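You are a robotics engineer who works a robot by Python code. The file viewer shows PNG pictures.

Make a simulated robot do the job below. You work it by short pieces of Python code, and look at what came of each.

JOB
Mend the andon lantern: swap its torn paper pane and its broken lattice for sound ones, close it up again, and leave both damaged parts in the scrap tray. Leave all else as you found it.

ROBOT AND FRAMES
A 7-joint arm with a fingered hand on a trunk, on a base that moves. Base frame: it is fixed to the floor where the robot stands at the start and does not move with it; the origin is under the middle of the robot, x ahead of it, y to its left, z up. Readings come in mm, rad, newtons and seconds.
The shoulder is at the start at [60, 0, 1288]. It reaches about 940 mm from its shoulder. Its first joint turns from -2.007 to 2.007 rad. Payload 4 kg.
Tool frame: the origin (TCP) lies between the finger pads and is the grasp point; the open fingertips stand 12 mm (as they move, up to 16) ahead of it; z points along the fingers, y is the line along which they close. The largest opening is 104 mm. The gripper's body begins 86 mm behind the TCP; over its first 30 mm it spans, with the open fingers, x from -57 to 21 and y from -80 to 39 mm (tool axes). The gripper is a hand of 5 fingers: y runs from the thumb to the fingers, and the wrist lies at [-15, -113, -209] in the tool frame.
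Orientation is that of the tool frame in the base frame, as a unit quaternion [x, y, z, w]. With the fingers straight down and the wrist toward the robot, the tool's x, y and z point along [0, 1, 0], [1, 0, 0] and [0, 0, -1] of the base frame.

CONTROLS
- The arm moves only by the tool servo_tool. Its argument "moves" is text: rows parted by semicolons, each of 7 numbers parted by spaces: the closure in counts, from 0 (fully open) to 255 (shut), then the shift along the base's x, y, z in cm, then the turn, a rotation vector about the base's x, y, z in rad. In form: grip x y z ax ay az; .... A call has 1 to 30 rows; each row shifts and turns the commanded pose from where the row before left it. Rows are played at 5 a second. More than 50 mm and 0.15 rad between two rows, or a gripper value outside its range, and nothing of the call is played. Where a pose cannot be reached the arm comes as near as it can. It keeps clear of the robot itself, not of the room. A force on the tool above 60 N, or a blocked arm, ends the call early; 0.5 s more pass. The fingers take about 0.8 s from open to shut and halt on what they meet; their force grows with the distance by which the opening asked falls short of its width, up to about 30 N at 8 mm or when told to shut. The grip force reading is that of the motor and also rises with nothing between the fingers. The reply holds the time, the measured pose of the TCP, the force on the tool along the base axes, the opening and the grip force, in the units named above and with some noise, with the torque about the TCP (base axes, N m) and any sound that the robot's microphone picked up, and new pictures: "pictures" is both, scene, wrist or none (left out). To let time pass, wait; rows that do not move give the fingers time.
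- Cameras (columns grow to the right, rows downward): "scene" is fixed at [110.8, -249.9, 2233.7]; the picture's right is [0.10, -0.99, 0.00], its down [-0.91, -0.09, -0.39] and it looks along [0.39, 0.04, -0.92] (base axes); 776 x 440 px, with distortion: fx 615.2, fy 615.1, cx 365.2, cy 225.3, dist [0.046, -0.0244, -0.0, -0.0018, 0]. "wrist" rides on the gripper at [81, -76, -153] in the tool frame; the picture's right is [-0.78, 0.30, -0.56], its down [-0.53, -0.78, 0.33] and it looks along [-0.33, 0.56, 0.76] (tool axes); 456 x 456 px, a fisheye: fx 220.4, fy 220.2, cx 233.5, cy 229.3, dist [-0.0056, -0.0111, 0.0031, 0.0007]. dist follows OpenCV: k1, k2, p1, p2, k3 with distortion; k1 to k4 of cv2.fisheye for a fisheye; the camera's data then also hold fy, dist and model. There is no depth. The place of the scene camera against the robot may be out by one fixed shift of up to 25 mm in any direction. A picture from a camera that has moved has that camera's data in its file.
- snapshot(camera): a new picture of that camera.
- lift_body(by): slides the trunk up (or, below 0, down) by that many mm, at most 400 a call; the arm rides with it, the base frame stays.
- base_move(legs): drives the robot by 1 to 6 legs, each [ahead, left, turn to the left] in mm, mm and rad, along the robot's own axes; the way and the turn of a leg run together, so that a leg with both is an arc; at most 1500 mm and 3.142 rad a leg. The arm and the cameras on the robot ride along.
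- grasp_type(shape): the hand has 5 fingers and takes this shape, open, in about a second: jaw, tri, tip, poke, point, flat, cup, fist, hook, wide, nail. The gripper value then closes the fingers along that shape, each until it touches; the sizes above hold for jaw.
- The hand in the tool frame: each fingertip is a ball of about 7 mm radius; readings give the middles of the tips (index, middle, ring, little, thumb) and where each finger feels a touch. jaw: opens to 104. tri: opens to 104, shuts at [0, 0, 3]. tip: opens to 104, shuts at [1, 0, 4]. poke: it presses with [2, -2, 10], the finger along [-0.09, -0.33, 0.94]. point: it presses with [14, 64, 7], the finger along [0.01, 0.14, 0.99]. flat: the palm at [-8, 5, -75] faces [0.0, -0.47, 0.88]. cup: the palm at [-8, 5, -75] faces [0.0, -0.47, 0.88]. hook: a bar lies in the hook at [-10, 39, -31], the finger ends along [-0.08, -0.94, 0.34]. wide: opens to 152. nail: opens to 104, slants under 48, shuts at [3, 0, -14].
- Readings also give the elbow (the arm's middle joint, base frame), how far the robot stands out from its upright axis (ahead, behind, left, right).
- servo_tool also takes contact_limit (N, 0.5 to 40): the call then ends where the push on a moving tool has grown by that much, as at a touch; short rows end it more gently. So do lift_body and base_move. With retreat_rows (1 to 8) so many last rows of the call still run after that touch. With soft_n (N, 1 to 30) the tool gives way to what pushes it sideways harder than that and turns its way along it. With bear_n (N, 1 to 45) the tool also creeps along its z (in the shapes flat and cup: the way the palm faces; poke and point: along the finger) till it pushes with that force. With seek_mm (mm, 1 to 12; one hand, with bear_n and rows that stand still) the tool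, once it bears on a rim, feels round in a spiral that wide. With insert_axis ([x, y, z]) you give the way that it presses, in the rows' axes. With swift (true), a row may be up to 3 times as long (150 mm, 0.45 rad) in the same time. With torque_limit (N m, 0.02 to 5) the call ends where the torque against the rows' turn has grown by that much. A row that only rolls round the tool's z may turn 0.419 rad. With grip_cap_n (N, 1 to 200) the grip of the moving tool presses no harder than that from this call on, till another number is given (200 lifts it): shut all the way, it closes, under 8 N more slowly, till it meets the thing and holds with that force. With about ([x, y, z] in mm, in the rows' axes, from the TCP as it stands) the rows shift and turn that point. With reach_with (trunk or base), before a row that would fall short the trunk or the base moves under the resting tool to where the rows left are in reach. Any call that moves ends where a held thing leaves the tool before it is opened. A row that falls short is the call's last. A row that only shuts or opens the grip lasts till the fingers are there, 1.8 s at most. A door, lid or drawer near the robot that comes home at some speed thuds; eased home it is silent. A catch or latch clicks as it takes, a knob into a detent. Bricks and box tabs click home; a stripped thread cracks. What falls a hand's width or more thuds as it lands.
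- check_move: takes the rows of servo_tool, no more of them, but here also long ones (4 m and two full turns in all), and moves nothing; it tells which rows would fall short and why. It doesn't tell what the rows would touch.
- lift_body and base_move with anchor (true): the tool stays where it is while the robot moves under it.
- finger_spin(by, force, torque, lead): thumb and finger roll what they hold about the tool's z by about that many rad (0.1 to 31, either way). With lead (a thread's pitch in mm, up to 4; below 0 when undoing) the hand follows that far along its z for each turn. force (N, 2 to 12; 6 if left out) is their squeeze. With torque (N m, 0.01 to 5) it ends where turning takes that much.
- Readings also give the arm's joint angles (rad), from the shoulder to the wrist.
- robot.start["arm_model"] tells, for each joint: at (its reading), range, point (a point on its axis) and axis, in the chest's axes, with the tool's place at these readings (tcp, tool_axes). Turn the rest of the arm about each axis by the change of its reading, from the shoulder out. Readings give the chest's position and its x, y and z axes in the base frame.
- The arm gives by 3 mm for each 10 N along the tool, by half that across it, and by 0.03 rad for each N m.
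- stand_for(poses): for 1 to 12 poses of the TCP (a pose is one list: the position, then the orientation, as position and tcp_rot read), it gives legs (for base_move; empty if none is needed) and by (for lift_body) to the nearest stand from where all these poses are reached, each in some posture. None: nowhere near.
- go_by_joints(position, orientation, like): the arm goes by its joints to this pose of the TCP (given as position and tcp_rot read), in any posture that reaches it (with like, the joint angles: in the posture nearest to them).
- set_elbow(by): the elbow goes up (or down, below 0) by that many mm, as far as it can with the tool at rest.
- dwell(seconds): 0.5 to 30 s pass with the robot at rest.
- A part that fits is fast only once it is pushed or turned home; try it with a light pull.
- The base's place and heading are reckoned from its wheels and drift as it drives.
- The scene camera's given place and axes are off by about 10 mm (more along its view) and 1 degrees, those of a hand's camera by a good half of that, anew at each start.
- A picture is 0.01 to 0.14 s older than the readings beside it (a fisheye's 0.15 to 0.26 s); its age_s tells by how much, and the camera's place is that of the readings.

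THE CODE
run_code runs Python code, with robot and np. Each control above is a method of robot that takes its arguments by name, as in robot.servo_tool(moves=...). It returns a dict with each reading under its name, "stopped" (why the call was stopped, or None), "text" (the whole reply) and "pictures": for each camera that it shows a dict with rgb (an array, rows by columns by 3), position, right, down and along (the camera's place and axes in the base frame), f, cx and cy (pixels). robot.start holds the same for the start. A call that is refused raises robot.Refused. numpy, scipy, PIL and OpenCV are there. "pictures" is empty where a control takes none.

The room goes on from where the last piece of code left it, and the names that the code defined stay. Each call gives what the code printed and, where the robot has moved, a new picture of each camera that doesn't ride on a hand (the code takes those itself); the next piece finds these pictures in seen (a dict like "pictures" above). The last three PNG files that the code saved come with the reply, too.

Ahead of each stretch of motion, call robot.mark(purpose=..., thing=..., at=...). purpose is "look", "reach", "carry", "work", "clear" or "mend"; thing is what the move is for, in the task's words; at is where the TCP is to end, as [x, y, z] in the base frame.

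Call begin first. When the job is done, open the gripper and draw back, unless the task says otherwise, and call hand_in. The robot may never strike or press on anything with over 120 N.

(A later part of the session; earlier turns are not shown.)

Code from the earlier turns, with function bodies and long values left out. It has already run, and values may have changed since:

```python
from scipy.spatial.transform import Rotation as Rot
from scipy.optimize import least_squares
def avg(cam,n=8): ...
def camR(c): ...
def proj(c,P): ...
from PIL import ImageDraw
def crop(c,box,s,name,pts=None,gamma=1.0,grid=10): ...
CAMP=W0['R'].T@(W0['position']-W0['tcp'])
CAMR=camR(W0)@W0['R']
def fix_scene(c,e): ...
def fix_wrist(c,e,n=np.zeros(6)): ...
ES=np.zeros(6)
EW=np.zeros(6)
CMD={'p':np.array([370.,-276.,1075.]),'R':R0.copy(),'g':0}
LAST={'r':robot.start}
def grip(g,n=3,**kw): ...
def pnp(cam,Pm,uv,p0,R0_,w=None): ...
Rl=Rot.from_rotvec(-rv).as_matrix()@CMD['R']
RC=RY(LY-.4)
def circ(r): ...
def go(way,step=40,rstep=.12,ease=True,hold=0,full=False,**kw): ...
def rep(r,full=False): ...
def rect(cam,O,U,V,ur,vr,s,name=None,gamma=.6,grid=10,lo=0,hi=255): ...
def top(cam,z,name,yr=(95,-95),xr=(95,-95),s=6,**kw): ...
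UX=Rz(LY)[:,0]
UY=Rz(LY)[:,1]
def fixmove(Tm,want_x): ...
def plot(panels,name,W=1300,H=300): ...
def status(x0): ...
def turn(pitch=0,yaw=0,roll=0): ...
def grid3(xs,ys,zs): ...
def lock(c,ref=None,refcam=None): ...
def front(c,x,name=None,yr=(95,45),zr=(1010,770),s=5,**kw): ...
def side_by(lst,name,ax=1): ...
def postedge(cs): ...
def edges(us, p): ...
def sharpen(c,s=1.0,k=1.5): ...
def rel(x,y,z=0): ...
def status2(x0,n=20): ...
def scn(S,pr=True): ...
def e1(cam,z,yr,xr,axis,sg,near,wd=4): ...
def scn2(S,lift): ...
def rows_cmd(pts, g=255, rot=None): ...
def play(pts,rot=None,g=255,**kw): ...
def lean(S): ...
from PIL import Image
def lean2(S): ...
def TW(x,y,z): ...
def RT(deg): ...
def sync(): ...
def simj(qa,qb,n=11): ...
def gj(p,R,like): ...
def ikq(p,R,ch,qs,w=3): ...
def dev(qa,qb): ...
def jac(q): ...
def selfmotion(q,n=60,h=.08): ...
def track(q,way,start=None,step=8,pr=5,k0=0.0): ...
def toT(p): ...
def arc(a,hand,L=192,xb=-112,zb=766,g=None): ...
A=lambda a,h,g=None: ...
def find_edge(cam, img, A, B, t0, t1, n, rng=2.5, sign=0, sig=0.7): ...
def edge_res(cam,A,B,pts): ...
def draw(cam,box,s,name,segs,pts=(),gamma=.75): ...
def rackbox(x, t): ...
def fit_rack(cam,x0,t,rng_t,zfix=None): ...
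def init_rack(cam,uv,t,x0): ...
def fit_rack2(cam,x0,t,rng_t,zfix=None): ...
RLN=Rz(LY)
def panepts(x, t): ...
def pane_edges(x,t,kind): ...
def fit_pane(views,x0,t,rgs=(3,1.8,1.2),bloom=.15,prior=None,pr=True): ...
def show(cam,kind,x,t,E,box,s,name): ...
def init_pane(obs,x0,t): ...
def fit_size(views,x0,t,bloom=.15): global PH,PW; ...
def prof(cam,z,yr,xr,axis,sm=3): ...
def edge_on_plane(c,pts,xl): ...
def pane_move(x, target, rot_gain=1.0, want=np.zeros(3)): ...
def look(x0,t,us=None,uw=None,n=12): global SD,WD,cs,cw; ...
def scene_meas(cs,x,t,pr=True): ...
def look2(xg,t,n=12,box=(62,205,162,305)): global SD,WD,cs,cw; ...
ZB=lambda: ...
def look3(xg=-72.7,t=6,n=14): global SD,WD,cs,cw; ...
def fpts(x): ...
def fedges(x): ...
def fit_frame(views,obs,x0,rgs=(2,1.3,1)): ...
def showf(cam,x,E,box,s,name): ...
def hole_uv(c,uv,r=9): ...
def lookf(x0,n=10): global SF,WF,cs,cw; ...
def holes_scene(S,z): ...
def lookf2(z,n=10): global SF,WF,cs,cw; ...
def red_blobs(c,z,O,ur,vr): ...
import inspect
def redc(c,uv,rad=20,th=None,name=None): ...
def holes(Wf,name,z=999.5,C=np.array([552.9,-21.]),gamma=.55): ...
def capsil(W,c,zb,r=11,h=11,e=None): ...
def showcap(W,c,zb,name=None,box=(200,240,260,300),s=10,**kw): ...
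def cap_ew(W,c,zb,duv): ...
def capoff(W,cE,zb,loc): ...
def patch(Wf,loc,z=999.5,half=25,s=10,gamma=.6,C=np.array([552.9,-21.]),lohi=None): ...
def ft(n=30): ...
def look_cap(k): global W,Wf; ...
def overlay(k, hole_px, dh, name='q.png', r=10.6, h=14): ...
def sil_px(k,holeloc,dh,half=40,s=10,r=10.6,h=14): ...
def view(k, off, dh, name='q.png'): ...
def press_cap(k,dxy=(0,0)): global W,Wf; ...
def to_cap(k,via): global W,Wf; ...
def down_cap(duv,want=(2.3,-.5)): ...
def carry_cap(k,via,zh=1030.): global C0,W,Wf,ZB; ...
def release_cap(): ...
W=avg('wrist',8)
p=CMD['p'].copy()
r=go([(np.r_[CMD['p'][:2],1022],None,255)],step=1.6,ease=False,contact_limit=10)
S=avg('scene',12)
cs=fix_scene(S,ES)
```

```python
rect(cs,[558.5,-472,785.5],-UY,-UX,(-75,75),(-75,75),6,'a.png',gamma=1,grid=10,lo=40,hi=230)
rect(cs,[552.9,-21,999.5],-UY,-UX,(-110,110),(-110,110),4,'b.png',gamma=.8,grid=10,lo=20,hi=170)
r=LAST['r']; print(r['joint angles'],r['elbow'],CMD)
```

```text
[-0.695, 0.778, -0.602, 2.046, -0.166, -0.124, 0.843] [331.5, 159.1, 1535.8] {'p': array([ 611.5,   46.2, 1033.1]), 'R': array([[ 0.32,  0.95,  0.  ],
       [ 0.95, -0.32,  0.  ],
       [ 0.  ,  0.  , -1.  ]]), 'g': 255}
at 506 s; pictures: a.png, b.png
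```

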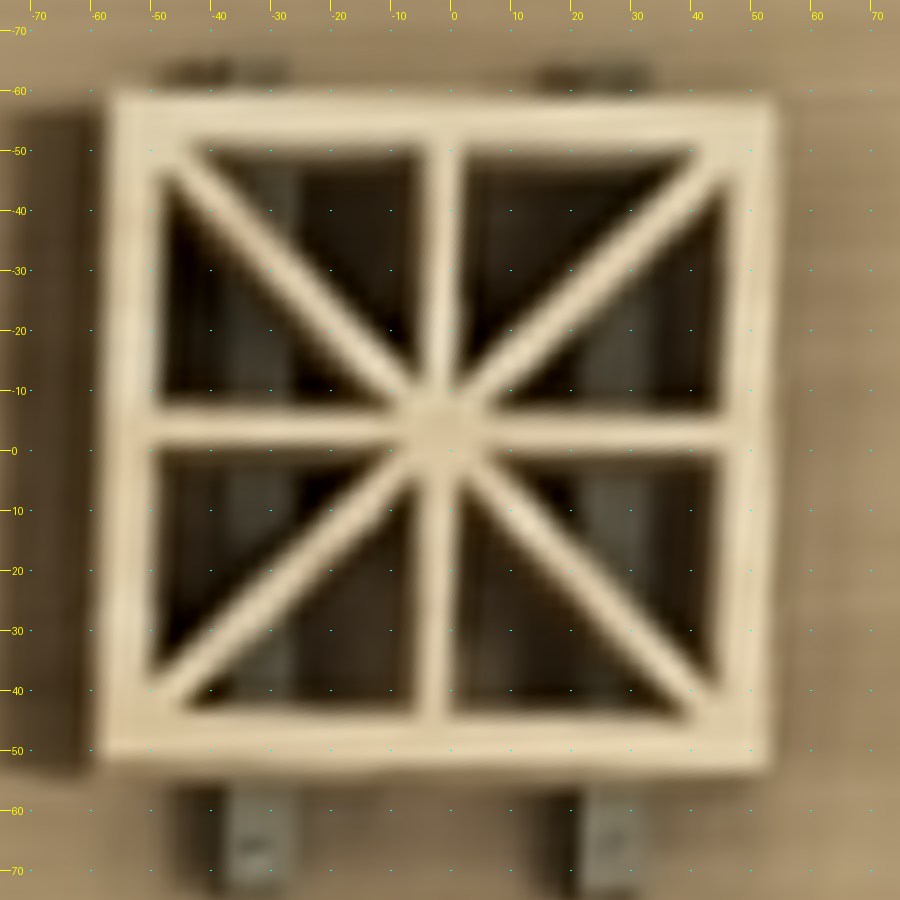

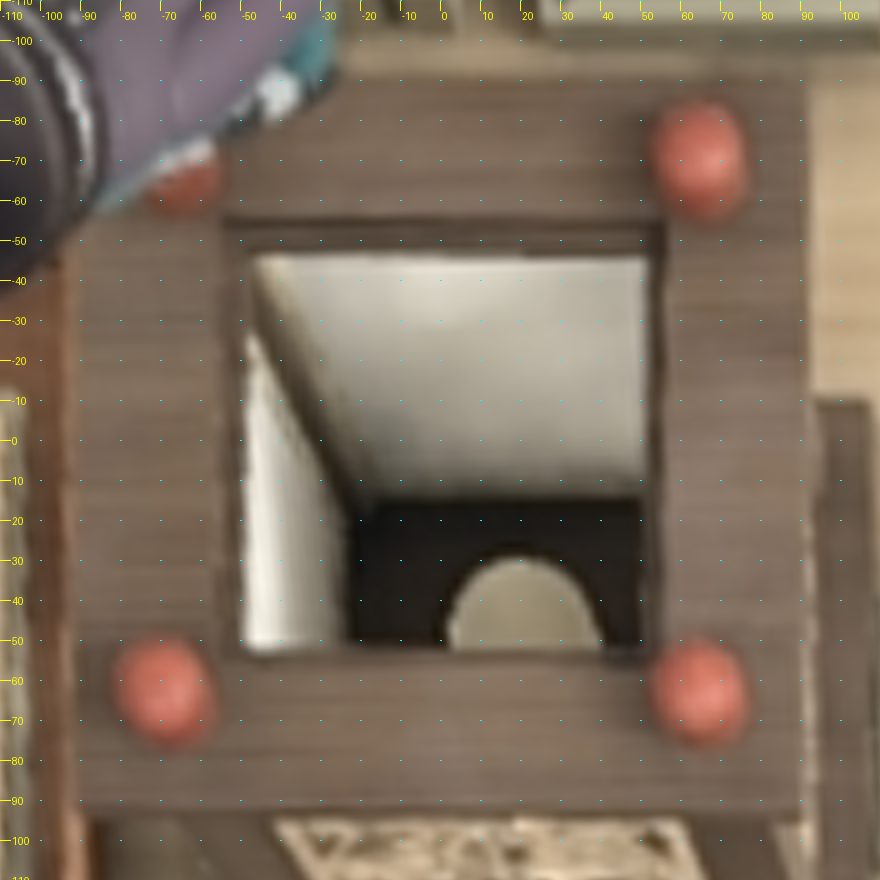

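```python
HUB=np.array([561.6,-469.5,785.5])
p=CMD['p'].copy()
way=[(p+[0,-2,22],RC,255),(np.array([600,-40,1068.]),RC,200),(np.array([585,-200,1060.]),RC,120),(np.array([570,-380,990.]),Rl,60),(np.r_[HUB[:2]+[-1,2],890.],Rl,20),(np.r_[HUB[:2]+[-1,0],850.],Rl,0)]
track(LAST['r']['joint angles'],way,pr=10)
robot.mark(purpose="reach",thing="top lattice",at=[561,-470,786])
r=go(way,step=42)
r=robot.grasp_type(shape='tip'); rep(r); CMD['g']=0; print(r['fingertips'])
W=avg('wrist',8); Wf=fix_wrist(W,EW)
rect(Wf,HUB,-UY,-UX,(-75,75),(-75,75),6,'a.png',gamma=1,grid=10,lo=30,hi=230)
Image.fromarray(W['rgb'].astype(np.uint8)).resize((912,912),Image.BICUBIC).save('w2.png')
```

```text
[ 604.  -12. 1064.] [-0.49  0.66 -0.54  2.1  -0.3  -0.15  0.78] e 0.0 elbow [ 333.  100. 1571.]
[ 595.  -91. 1065.] [-0.15  0.62 -0.4   2.11 -0.5  -0.21  0.74] e 0.0 elbow [ 344.   29. 1581.]
[ 588. -170. 1062.] [ 0.21  0.63 -0.24  2.05 -0.77 -0.24  0.77] e 0.0 elbow [ 344.  -44. 1578.]
[ 581. -246. 1042.] [ 0.58  0.72 -0.05  1.93 -1.1  -0.27  0.9 ] e 0.0 elbow [ 337. -127. 1558.]
[ 575. -319. 1014.] [ 0.8   0.87  0.01  1.74 -1.52 -0.35  1.21] e 0.0 elbow [ 329. -193. 1521.]
[ 569. -389.  979.] [ 0.87  1.04 -0.07  1.5  -1.73 -0.51  1.42] e 0.0 elbow [ 338. -232. 1471.]
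[ 563. -442.  920.] [ 0.92  1.25 -0.11  1.25 -1.78 -0.58  1.45] e 0.0 elbow [ 344. -266. 1404.]
[ 561. -470.  850.] [ 0.96  1.47 -0.12  1.02 -1.79 -0.6   1.48] e 0.0 elbow [ 344. -286. 1329.]
t 511.0  pos [559.0, -469.5, 851.3] err [-1.6  0.   1.3] rerr [-8.97 -3.8   3.23] F [0.2, 0.3, 0.4] T [0.02, -0.01, 0.0] w 98.8 ff 0.0
t 511.9  pos [559.1, -469.5, 851.4] err [-1.5  0.   1.4] rerr [-8.97 -3.8   3.23] F [0.0, -0.2, -1.1] T [0.0, -0.03, -0.02] w 96.7 ff 0.1
[[0.8, 57.2, 1.9], [-9.0, -5.0, -42.3], [-24.4, -6.7, -56.4], [-35.9, -8.2, -61.3], [-0.1, -59.7, 1.5]]
at 517 s; pictures: scene, a.png, w2.png
```

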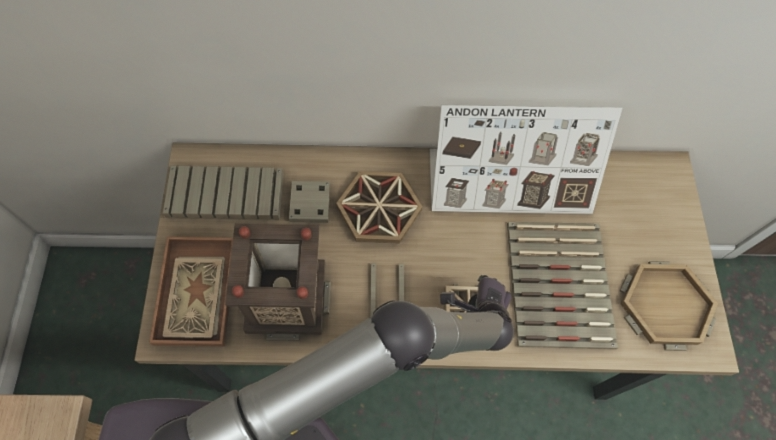

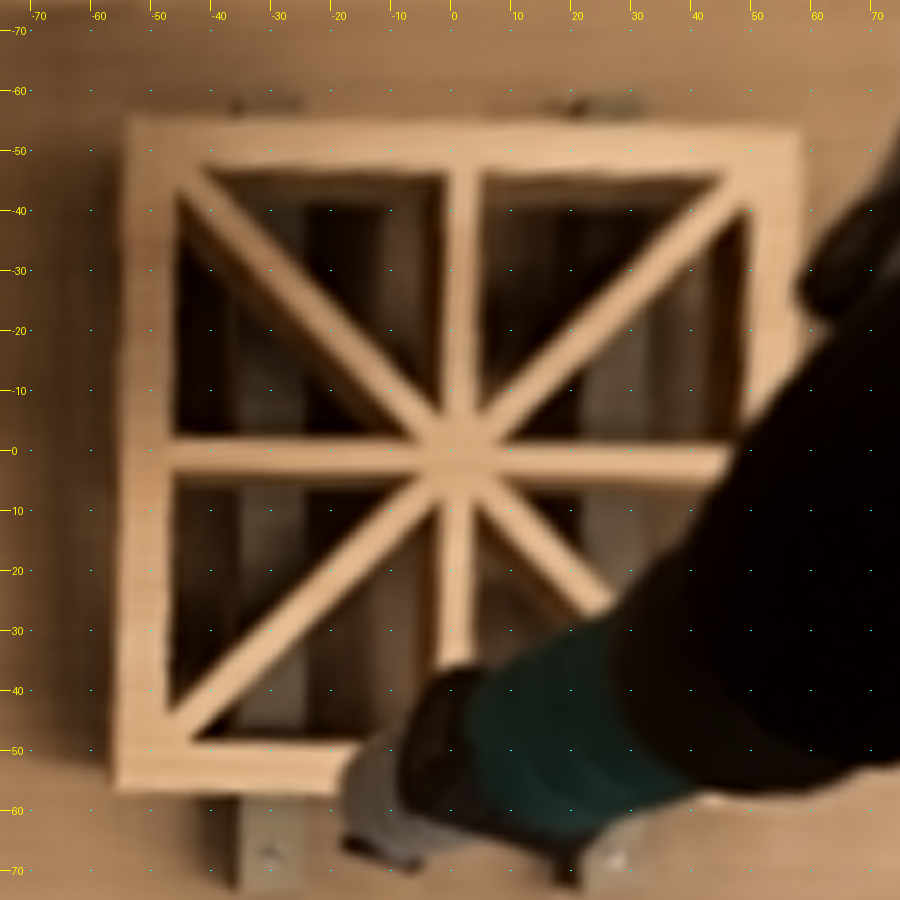

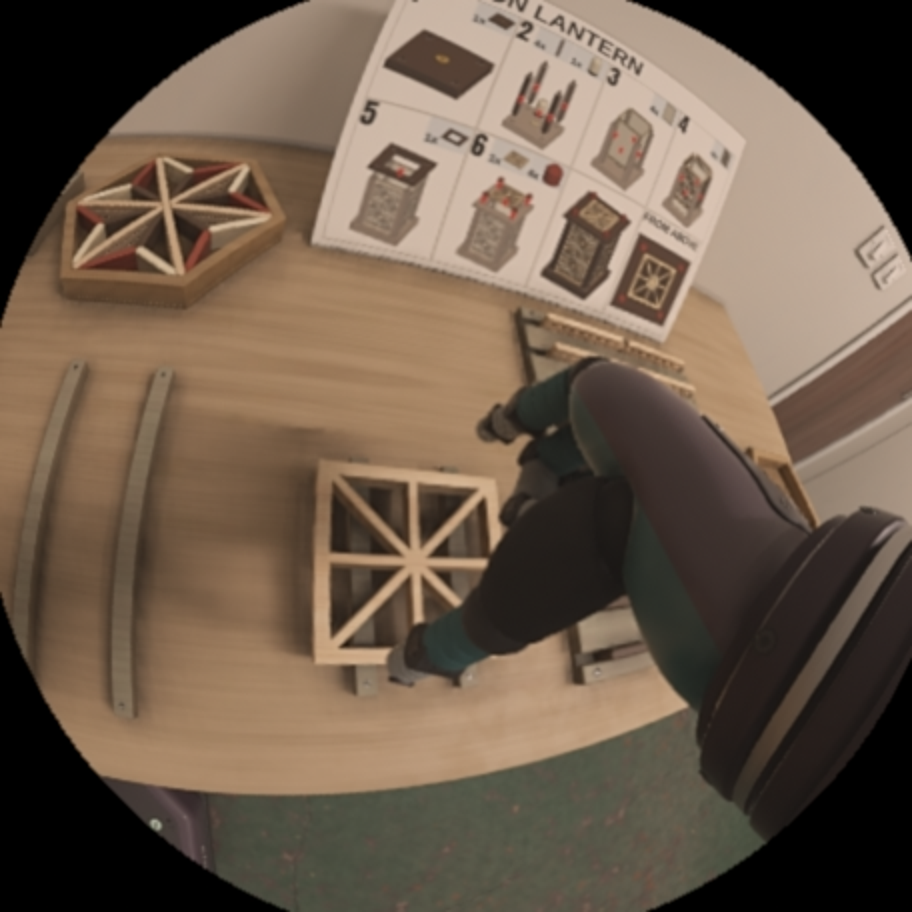

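```python
t=np.array([560.3,-471.6])
r=go([(np.r_[t,825.],None,106),(np.r_[t,803.],None,106)],step=14,grip_cap_n=8)
e=np.array(r['position'])[:2]-t; print(e, r['fingertips'])
r=go([(np.r_[t-e*.8,797.],None,106),(np.r_[t-e*.8,786.5],None,106)],step=5,ease=False,contact_limit=3,hold=1)
W=avg('wrist',8); Wf=fix_wrist(W,EW)
rect(Wf,HUB,-UY,-UX,(-75,75),(-75,75),6,'a.png',gamma=.8,grid=10,lo=10,hi=230)
Rm=Rot.from_quat(r['tcp_rot']).as_matrix(); T=np.array(r['fingertips'])[[0,4]]@Rm.T+r['position']; print(T,T.mean(0))
```

```text
t 520.8  pos [561.4, -470.8, 803.6] err [1.1 0.8 0.6] rerr [-8.97 -3.8   3.23] F [-0.3, 0.2, 0.6] T [0.01, -0.02, 0.03] w 59.9 ff 0.1
[1.1 0.8] [[-0.3, 37.1, 4.0], [-9.7, -3.8, -47.0], [-24.4, -6.8, -54.4], [-36.3, -8.1, -62.4], [0.0, -37.9, 2.3]]
t 522.1  pos [559.1, -471.5, 785.7] err [-0.32  0.74 -0.8 ] rerr [-6.83  0.1   3.64] F [0.2, 0.6, -0.4] T [-0.01, -0.03, 0.02] w 60.5 ff 0.0
[[ 593.95 -484.12  781.4 ]
 [ 523.74 -457.79  783.76]] [ 558.85 -470.96  782.58]
at 522 s; pictures: scene, a.png
```

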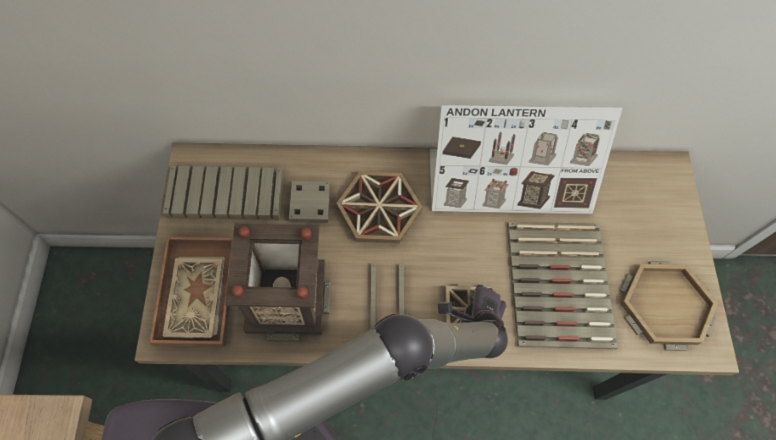

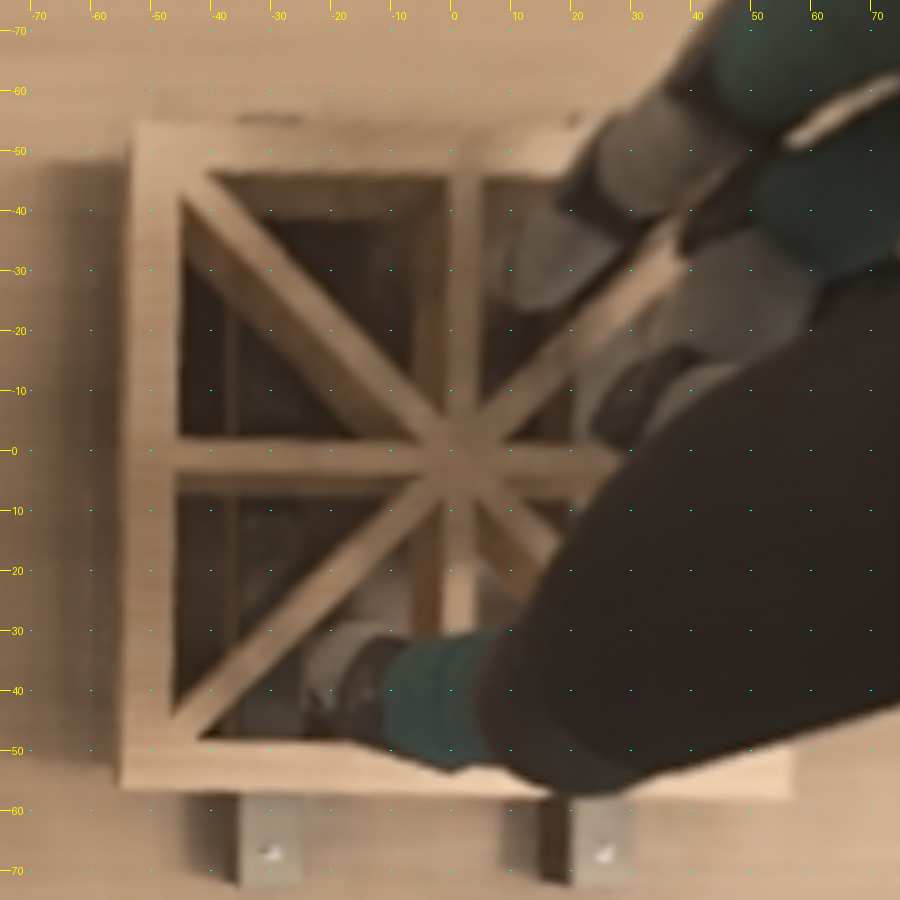

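```python
def lat_edges(o=56,i=47.4,w=2.85):
    E={}
    def add_(n,a,b): E[n]=(np.r_[a,0.],np.r_[b,0.])
    add_('oL',(-o,o),(o,o)); add_('oF',(o,o),(o,-o)); add_('oN',(-o,o),(-o,-o)); add_('oR',(-o,-o),(o,-o))
    add_('iL1',(5,i),(38,i)); add_('iL2',(-38,i),(-5,i)); add_('iF1',(i,38),(i,5)); add_('iN1',(-i,38),(-i,5)); add_('iF2',(i,-5),(i,-38))
    for n,ang in dict(L=90,FL=45,F=0,NL=135,N=180,R=-90,FR=-45,NR=-135).items():
        u=np.array([np.cos(np.radians(ang)),np.sin(np.radians(ang))]); v=np.array([-u[1],u[0]]); L=44 if ang%90==0 else 58
        add_('s'+n+'+',u*10+v*w,u*L+v*w); add_('s'+n+'-',u*10-v*w,u*L-v*w)
    return E
LE=lat_edges()
def latw(x,P): return np.atleast_2d(P)@(Rot.from_rotvec(x[3:]).as_matrix()@RLN).T+x[:3]
def fit_lat(views,x0,rgs=(2.5,1.5,1),name=None,box=(120,150,330,360)):
    x=np.array(x0,float)
    for rg in rgs:
        E=[(cam,k,find_edge(cam,cam['rgb'],*latw(x,LE[k]),a,b,n,rg,0)) for cam,use in views for k,a,b,n in use]
        f=lambda x: np.concatenate([edge_res(cam,*latw(x,LE[k]),e) for cam,k,e in E if e])
        x=least_squares(f,x,x_scale=[1,1,1,.01,.01,.01],loss='soft_l1',f_scale=.25).x
    print('top centre',np.round(x[:3],2),'rot mrad',np.round(x[3:]*1e3,1),[(cam['model'][0]+k,round(float(np.median(edge_res(cam,*latw(x,LE[k]),e))),2)) for cam,k,e in E if e])
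    if name: show_lat(views[0][0],x,name,box,E)
    return x
def show_lat(cam,x,name,box=(120,150,330,360),E=(),s=4.5):
    a=(np.clip(cam['rgb'],0,255)/255.)**.7*255
    im=Image.fromarray(a.astype(np.uint8)).crop(box).resize((int((box[2]-box[0])*s),int((box[3]-box[1])*s)),Image.BICUBIC); d=ImageDraw.Draw(im)
    f=lambda q:[((u-box[0]+.5)*s,(v-box[1]+.5)*s) for u,v in q]
    for k,(A,B) in LE.items():
        for q in f(proj(cam,latw(x,np.linspace(A,B,24)))): d.point(q,fill=(0,255,255))
    for c,k,e in E:
        if c is cam:
            for t,uv,_ in e: q=f([uv])[0]; d.ellipse([q[0]-1.5,q[1]-1.5,q[0]+1.5,q[1]+1.5],fill=(255,0,0))
    im.save(name)
USEW=[('oL',.05,.95,10),('oN',.03,.25,3),('oF',.03,.2,3),('iL1',.1,.9,4),('iL2',.1,.9,4),('iF1',.1,.9,4),('iN1',.1,.6,3),('sL+',.1,.9,4),('sL-',.1,.9,4),('sFL+',.2,.9,4),('sFL-',.2,.9,4),('sNL+',.3,.9,4),('sNL-',.4,.9,4),('sF-',.5,.9,3),('sF+',.5,.9,3)]
xl0=fit_lat([(Wf,USEW)],np.r_[560.4,-471.1,785.5,0,0,-.018])
robot.mark(purpose="reach",thing="top lattice",at=[560,-471,786])
r=grip(255,5,grip_cap_n=8)
W=avg('wrist',8); Wf=fix_wrist(W,EW)
xl1=fit_lat([(Wf,USEW)],xl0,name='a.png')
```

```text
top centre [ 560.47 -471.48  784.99] rot mrad [ -8.5 -12.2 -15.1] [('foL', 0.32), ('foN', 0.09), ('foF', 0.56), ('fiL1', -0.05), ('fiL2', -0.12), ('fiF1', -0.1), ('fiN1', 0.56), ('fsL+', 0.35), ('fsL-', -0.26), ('fsFL+', 0.21), ('fsFL-', -0.18), ('fsNL+', 0.13), ('fsNL-', 0.15), ('fsF-', -0.31), ('fsF+', 0.36)]
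t 524.8  pos [560.0, -471.9, 787.4] err [0.58 0.34 0.9 ] rerr [-10.07  -1.89   0.58] F [1.0, 0.2, 3.5] T [0.03, 0.0, 0.04] w 5.8 ff 0.0
    {'mean force': [0.43, -0.06, 0.83], 'touch': [[0.2, 12.1, 4.4], None, None, None, [-1.2, -23.5, 4.5]]}
   tips [[-0.5, 14.6, 5.9], [-9.7, -3.8, -47.0], [-24.4, -6.8, -54.4], [-36.4, -7.9, -61.7], [-1.0, -25.9, 4.9]]
top centre [ 556.16 -467.87  796.97] rot mrad [ -3.4 219.5 -38.6] [('foL', 0.48), ('foN', 1.31), ('foF', -0.28), ('fiL1', 0.17), ('fiL2', -1.33), ('fiF1', -0.04), ('fiN1', -0.91), ('fsL+', 1.22), ('fsL-', 0.02), ('fsFL+', 0.26), ('fsFL-', -1.2), ('fsNL+', 0.05), ('fsNL-', -0.53), ('fsF-', -0.63), ('fsF+', -0.24)]
at 525 s; pictures: scene, a.png
```

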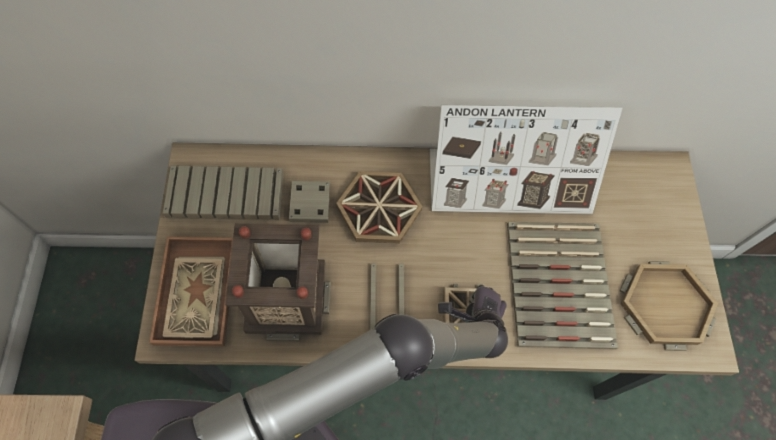

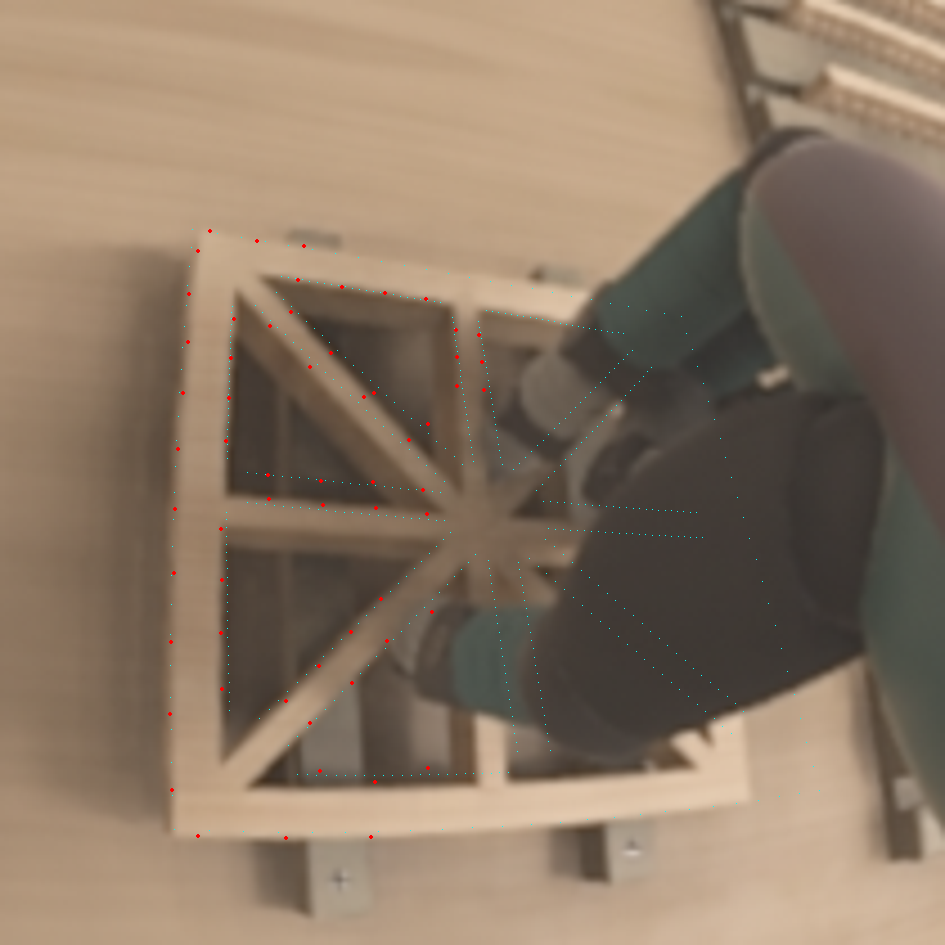

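```python
r=robot.dwell(seconds=.6); rep(r); print(r['fingertips'])
W=avg('wrist',8); Wf=fix_wrist(W,EW)
crop(W,(120,150,330,360),4.5,'b.png',gamma=.7)
xl1=fit_lat([(Wf,USEW+[('oN',.5,.95,5)])],xl0+[-5,1.5,0,0,0,0],name='a.png')
```

```text
t 525.4  pos [559.7, -471.8, 787.5] err [0.28 0.44 1.  ] rerr [-8.47 -1.03  3.49] F [-0.2, 0.4, 3.6] T [0.02, 0.06, 0.02] w 4.9 ff 2.0
    {'mean force': [0.32, 0.01, 3.44], 'touch': [[0.1, 13.1, 5.2], None, None, None, [-1.1, -23.1, 4.4]]}
[[-0.3, 15.7, 6.0], [-9.7, -3.8, -47.0], [-24.4, -6.8, -54.4], [-36.4, -7.9, -61.7], [-0.5, -25.3, 5.0]]
top centre [ 554.91 -468.61  785.85] rot mrad [-23.2   6.  -16.2] [('foL', 0.09), ('foN', -0.02), ('foF', 0.33), ('fiL1', 0.02), ('fiL2', -0.2), ('fiF1', -0.15), ('fiN1', 0.49), ('fsL+', 0.4), ('fsL-', -0.27), ('fsFL+', 0.32), ('fsFL-', -0.09), ('fsNL+', 0.12), ('fsNL-', -0.09), ('fsF-', -0.28), ('fsF+', 0.2), ('foN', -0.07)]
at 525 s; pictures: scene, b.png, a.png
```

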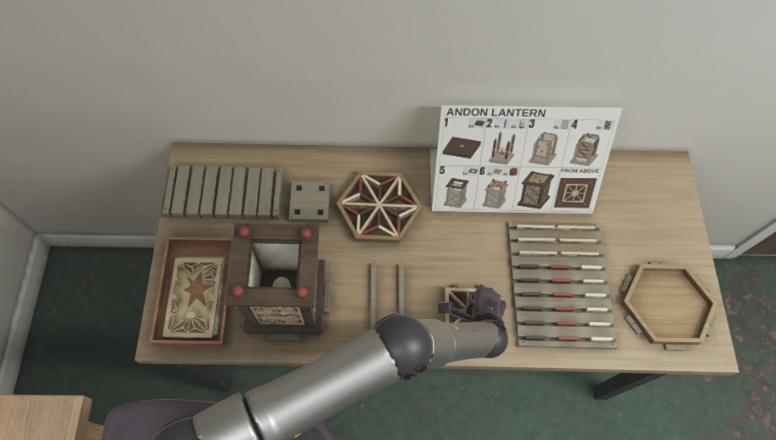

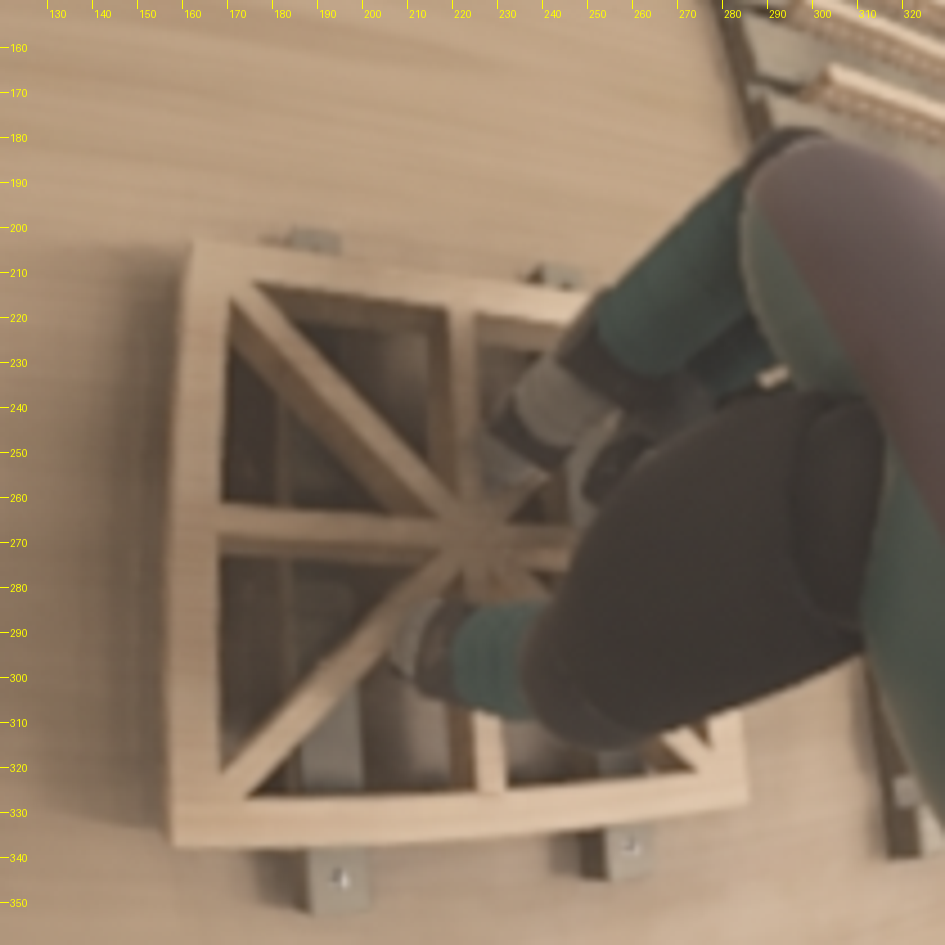

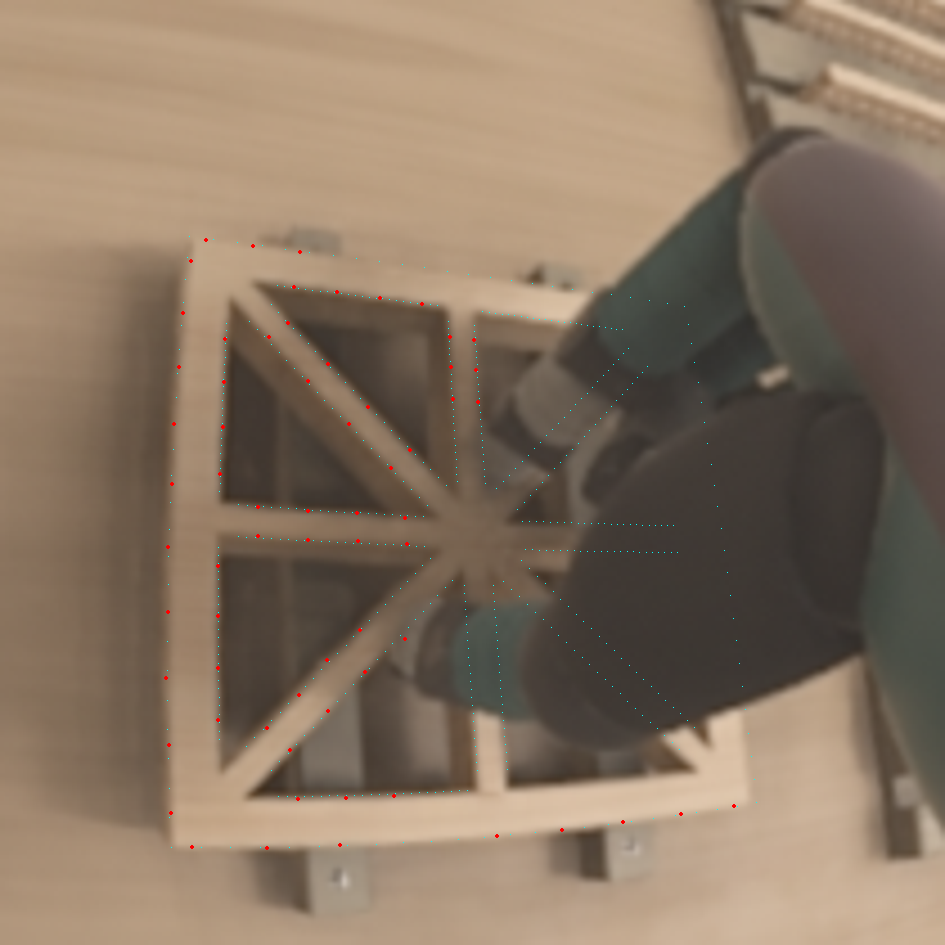

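```python
robot.mark(purpose="carry",thing="top lattice",at=[558,-23,1010])
p=CMD['p'].copy()
r=go([(p+[0,0,1.5],None,255)],step=5,ease=False,hold=3,grip_cap_n=10); print(r['fingertips'])
assert r['finger_force']>5
r=go([(p+[0,0,30],None,255)],step=8,hold=1); print(r['fingertips'])
W=avg('wrist',8); Wf=fix_wrist(W,EW)
crop(W,(120,150,330,360),4.5,'b.png',gamma=.7)
```

```text
t 526.8  pos [559.7, -472.0, 789.4] err [0.28 0.24 1.4 ] rerr [-8.47 -1.03  3.49] F [0.0, -0.7, -0.3] T [0.01, 0.01, 0.0] w 4.9 ff 9.2
    {'mean force': [0.12, 0.08, 0.08], 'touch': [[1.6, 10.2, 4.6], None, None, None, [-1.3, -23.7, 4.3]]}
[[1.2, 12.0, 6.4], [-8.6, -4.2, -56.7], [-24.7, -5.7, -64.0], [-36.8, -5.9, -70.2], [-0.5, -26.0, 4.4]]
t 528.5  pos [560.9, -471.5, 817.5] err [1.48 0.74 1.  ] rerr [-8.47 -1.03  3.49] F [0.1, -0.1, -0.5] T [0.02, 0.04, 0.01] w 4.8 ff 9.9
    {'touch': [[2.0, 10.4, 4.5], None, None, None, [-1.2, -24.0, 3.9]]}
[[1.2, 12.0, 6.4], [-9.5, -3.2, -58.2], [-24.4, -5.5, -64.2], [-36.8, -5.9, -70.2], [-0.5, -26.0, 4.4]]
at 528 s; pictures: scene, b.png
```

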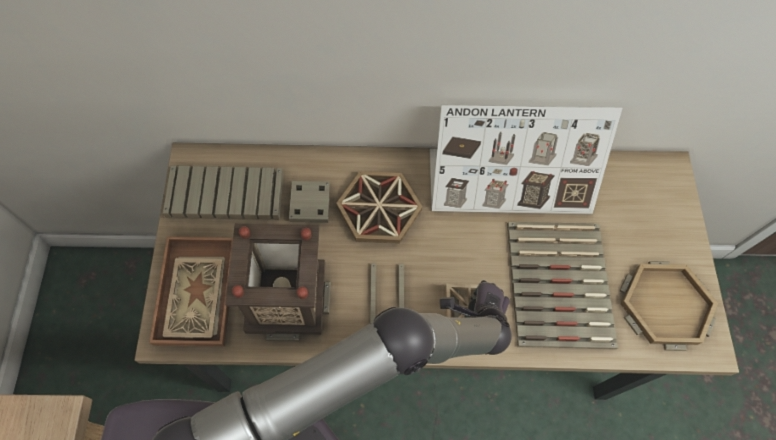

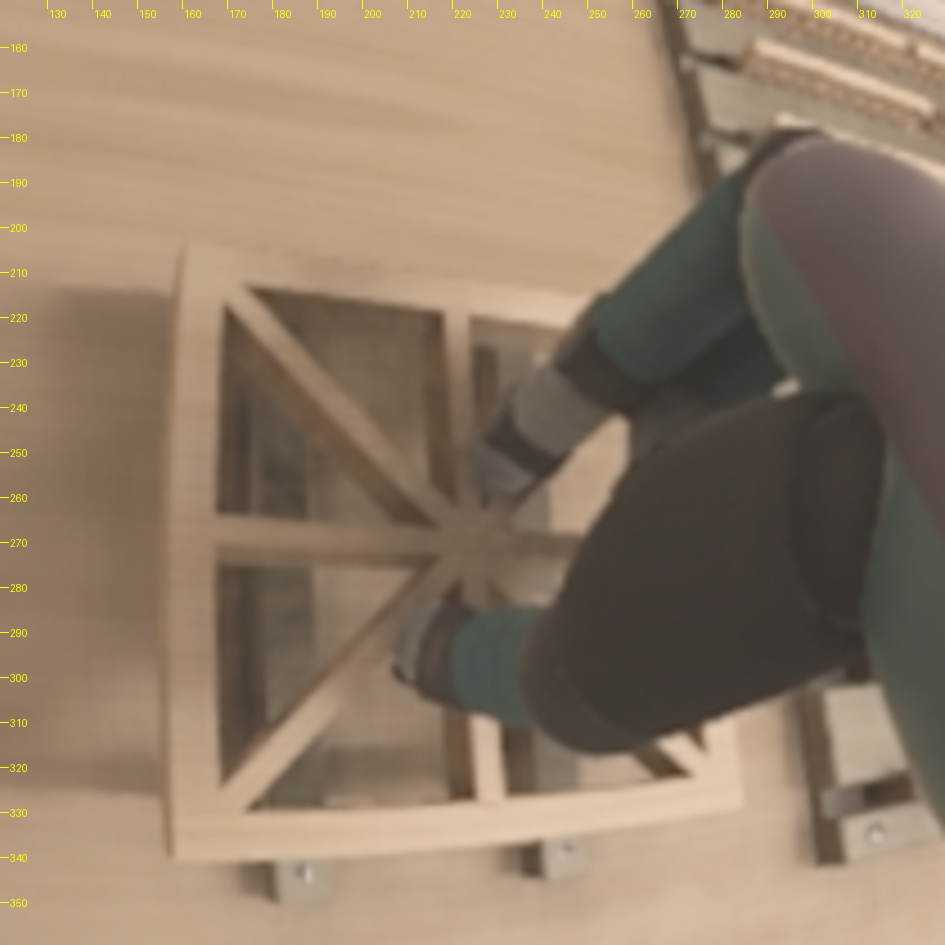

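```python
USEW2=[('oL',.05,.95,10),('oN',.03,.97,10),('iL1',.1,.9,4),('iL2',.1,.9,4),('iF1',.1,.9,4),('iN1',.1,.6,3),('sL+',.1,.9,4),('sL-',.1,.9,4),('sFL+',.2,.9,4),('sFL-',.2,.9,4),('sNL+',.3,.9,4),('sF-',.5,.9,3),('sF+',.5,.9,3),('sN+',.82,.95,2),('sN-',.85,.97,2),('oR',.02,.1,2)]
xl2=fit_lat([(Wf,USEW2)],xl1+[-.5,1,30,0.02,0,0],name='b.png')
def tcp_pic(W):
    Rt_=camR(W).T@CAMR; return W['position']-Rt_@CAMP,Rt_
pt,Rp=tcp_pic(W); off=xl2[:3]-pt; print(pt,off)
tg=np.array([552.9,-21.5])-off[:2]; print(tg)
way=[(np.array([559,-455,930.]),None,255),(np.array([558,-335,1055.]),None,255),(np.array([558,-200,1074.]),None,255),(np.r_[tg+[0,-15],1068.],None,255),(np.r_[tg,1056.],None,255),(np.r_[tg,1043.],None,255)]
track(LAST['r']['joint angles'],way,pr=12)
r=go(way,step=36,hold=1); print(r['fingertips'],r['joint angles'])
W=avg('wrist',12); Wf=fix_wrist(W,EW); S=avg('scene',10); cs=fix_scene(S,ES)
pt2,Rp2=tcp_pic(W)
xl3=fit_lat([(Wf,USEW2)],np.r_[pt2+off,xl2[3:]],name='a.png',box=(110,150,330,370))
```

```text
top centre [ 554.9  -468.23  813.47] rot mrad [ 23.3 -21.8   0.2] [('foL', 0.35), ('foN', -0.04), ('fiL1', -0.29), ('fiL2', -0.45), ('fiF1', -0.1), ('fiN1', 1.05), ('fsL+', 0.54), ('fsL-', -0.42), ('fsFL+', 0.21), ('fsFL-', -0.38), ('fsNL+', 0.25), ('fsF-', -0.39), ('fsF+', 0.46), ('fsN+', 0.23), ('fsN-', -0.32), ('foR', 0.05)]
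[ 560.78 -470.95  814.65] [-5.88  2.72 -1.18]
[558.78 -24.22]
[ 559. -458.  910.] [ 0.95  1.3  -0.1   1.19 -1.83 -0.59  1.49] e 0.0 elbow [ 339. -275. 1389.]
[ 559. -403.  984.] [ 0.91  1.04 -0.07  1.48 -1.78 -0.53  1.45] e 0.0 elbow [ 330. -238. 1472.]
[ 558. -337. 1053.] [ 0.83  0.79 -0.05  1.73 -1.77 -0.48  1.48] e 0.0 elbow [ 311. -185. 1541.]
[ 558. -244. 1068.] [ 0.77  0.65  0.07  1.97 -1.47 -0.32  1.25] e 0.0 elbow [ 295. -148. 1574.]
[ 558. -149. 1072.] [ 0.49  0.55 -0.02  2.15 -0.92 -0.3   0.91] e 0.0 elbow [ 306.  -86. 1593.]
[ 559.  -54. 1069.] [ 0.03  0.53 -0.2   2.26 -0.45 -0.32  0.72] e 0.0 elbow [ 319.   -7. 1597.]
[ 559.  -24. 1043.] [-0.13  0.62 -0.27  2.26 -0.28 -0.4   0.68] e 0.0 elbow [ 345.   25. 1580.]
t 533.6  pos [559.2, -24.0, 1042.5] err [ 0.42  0.22 -0.5 ] rerr [-10.1   -2.16   3.35] F [-0.3, -0.2, -0.4] T [0.04, 0.04, -0.05] w 4.9 ff 9.3
    {'touch': [[1.1, 8.3, 4.0], None, None, None, [-0.8, -24.8, 4.0]]}
[[1.1, 10.9, 6.5], [-9.5, -3.2, -58.2], [-24.4, -5.5, -64.2], [-36.8, -5.9, -70.2], [-0.5, -26.0, 4.4]] [-0.133, 0.588, -0.274, 2.269, -0.279, -0.379, 0.672]
top centre [ 552.96  -20.49 1042.32] rot mrad [ 38.7 -31.1  -0.5] [('foL', -1.25), ('foN', -0.09), ('fiL1', -0.0), ('fiL2', -0.0), ('fiF1', 0.05), ('fiN1', 0.09), ('fsL+', 0.33), ('fsL-', -0.86), ('fsFL+', 0.24), ('fsFL-', -0.25), ('fsNL+', -0.05), ('fsF-', -0.14), ('fsF+', 0.46), ('fsN+', 0.24), ('fsN-', -0.48), ('foR', -0.09)]
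at 534 s; pictures: scene, b.png, a.png
```

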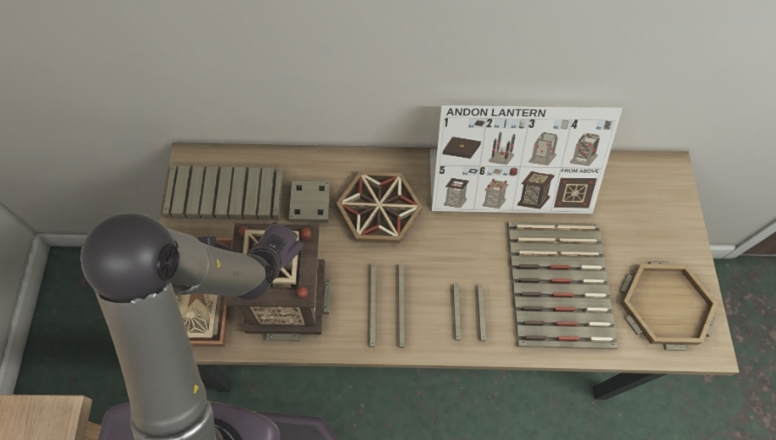

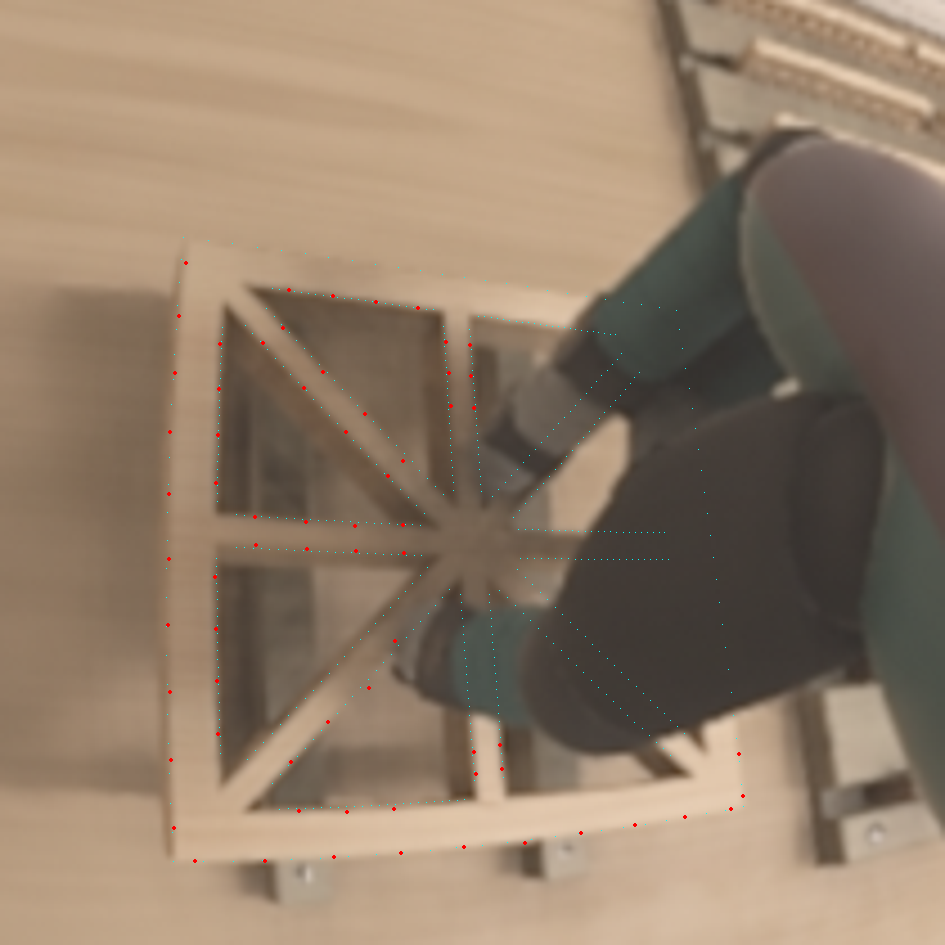

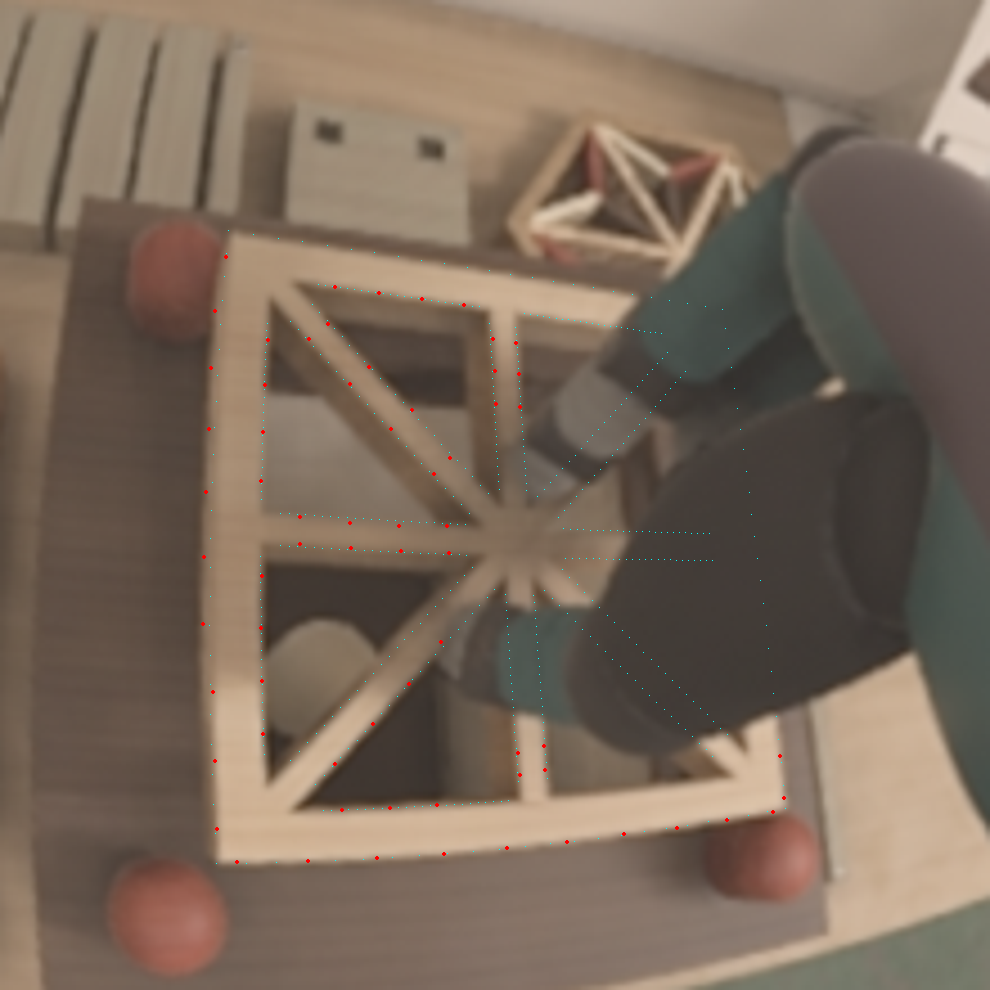

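```python
LE=lat_edges(56,47.45,2.55)
crop(W,(100,170,320,400),4.3,'b.png',gamma=.6)
rect(cs,[552.9,-21,1042],-UY,-UX,(-110,110),(-110,110),4,'a.png',gamma=.8,grid=10,lo=20,hi=230)
```

```text
at 534 s; pictures: b.png, a.png
```

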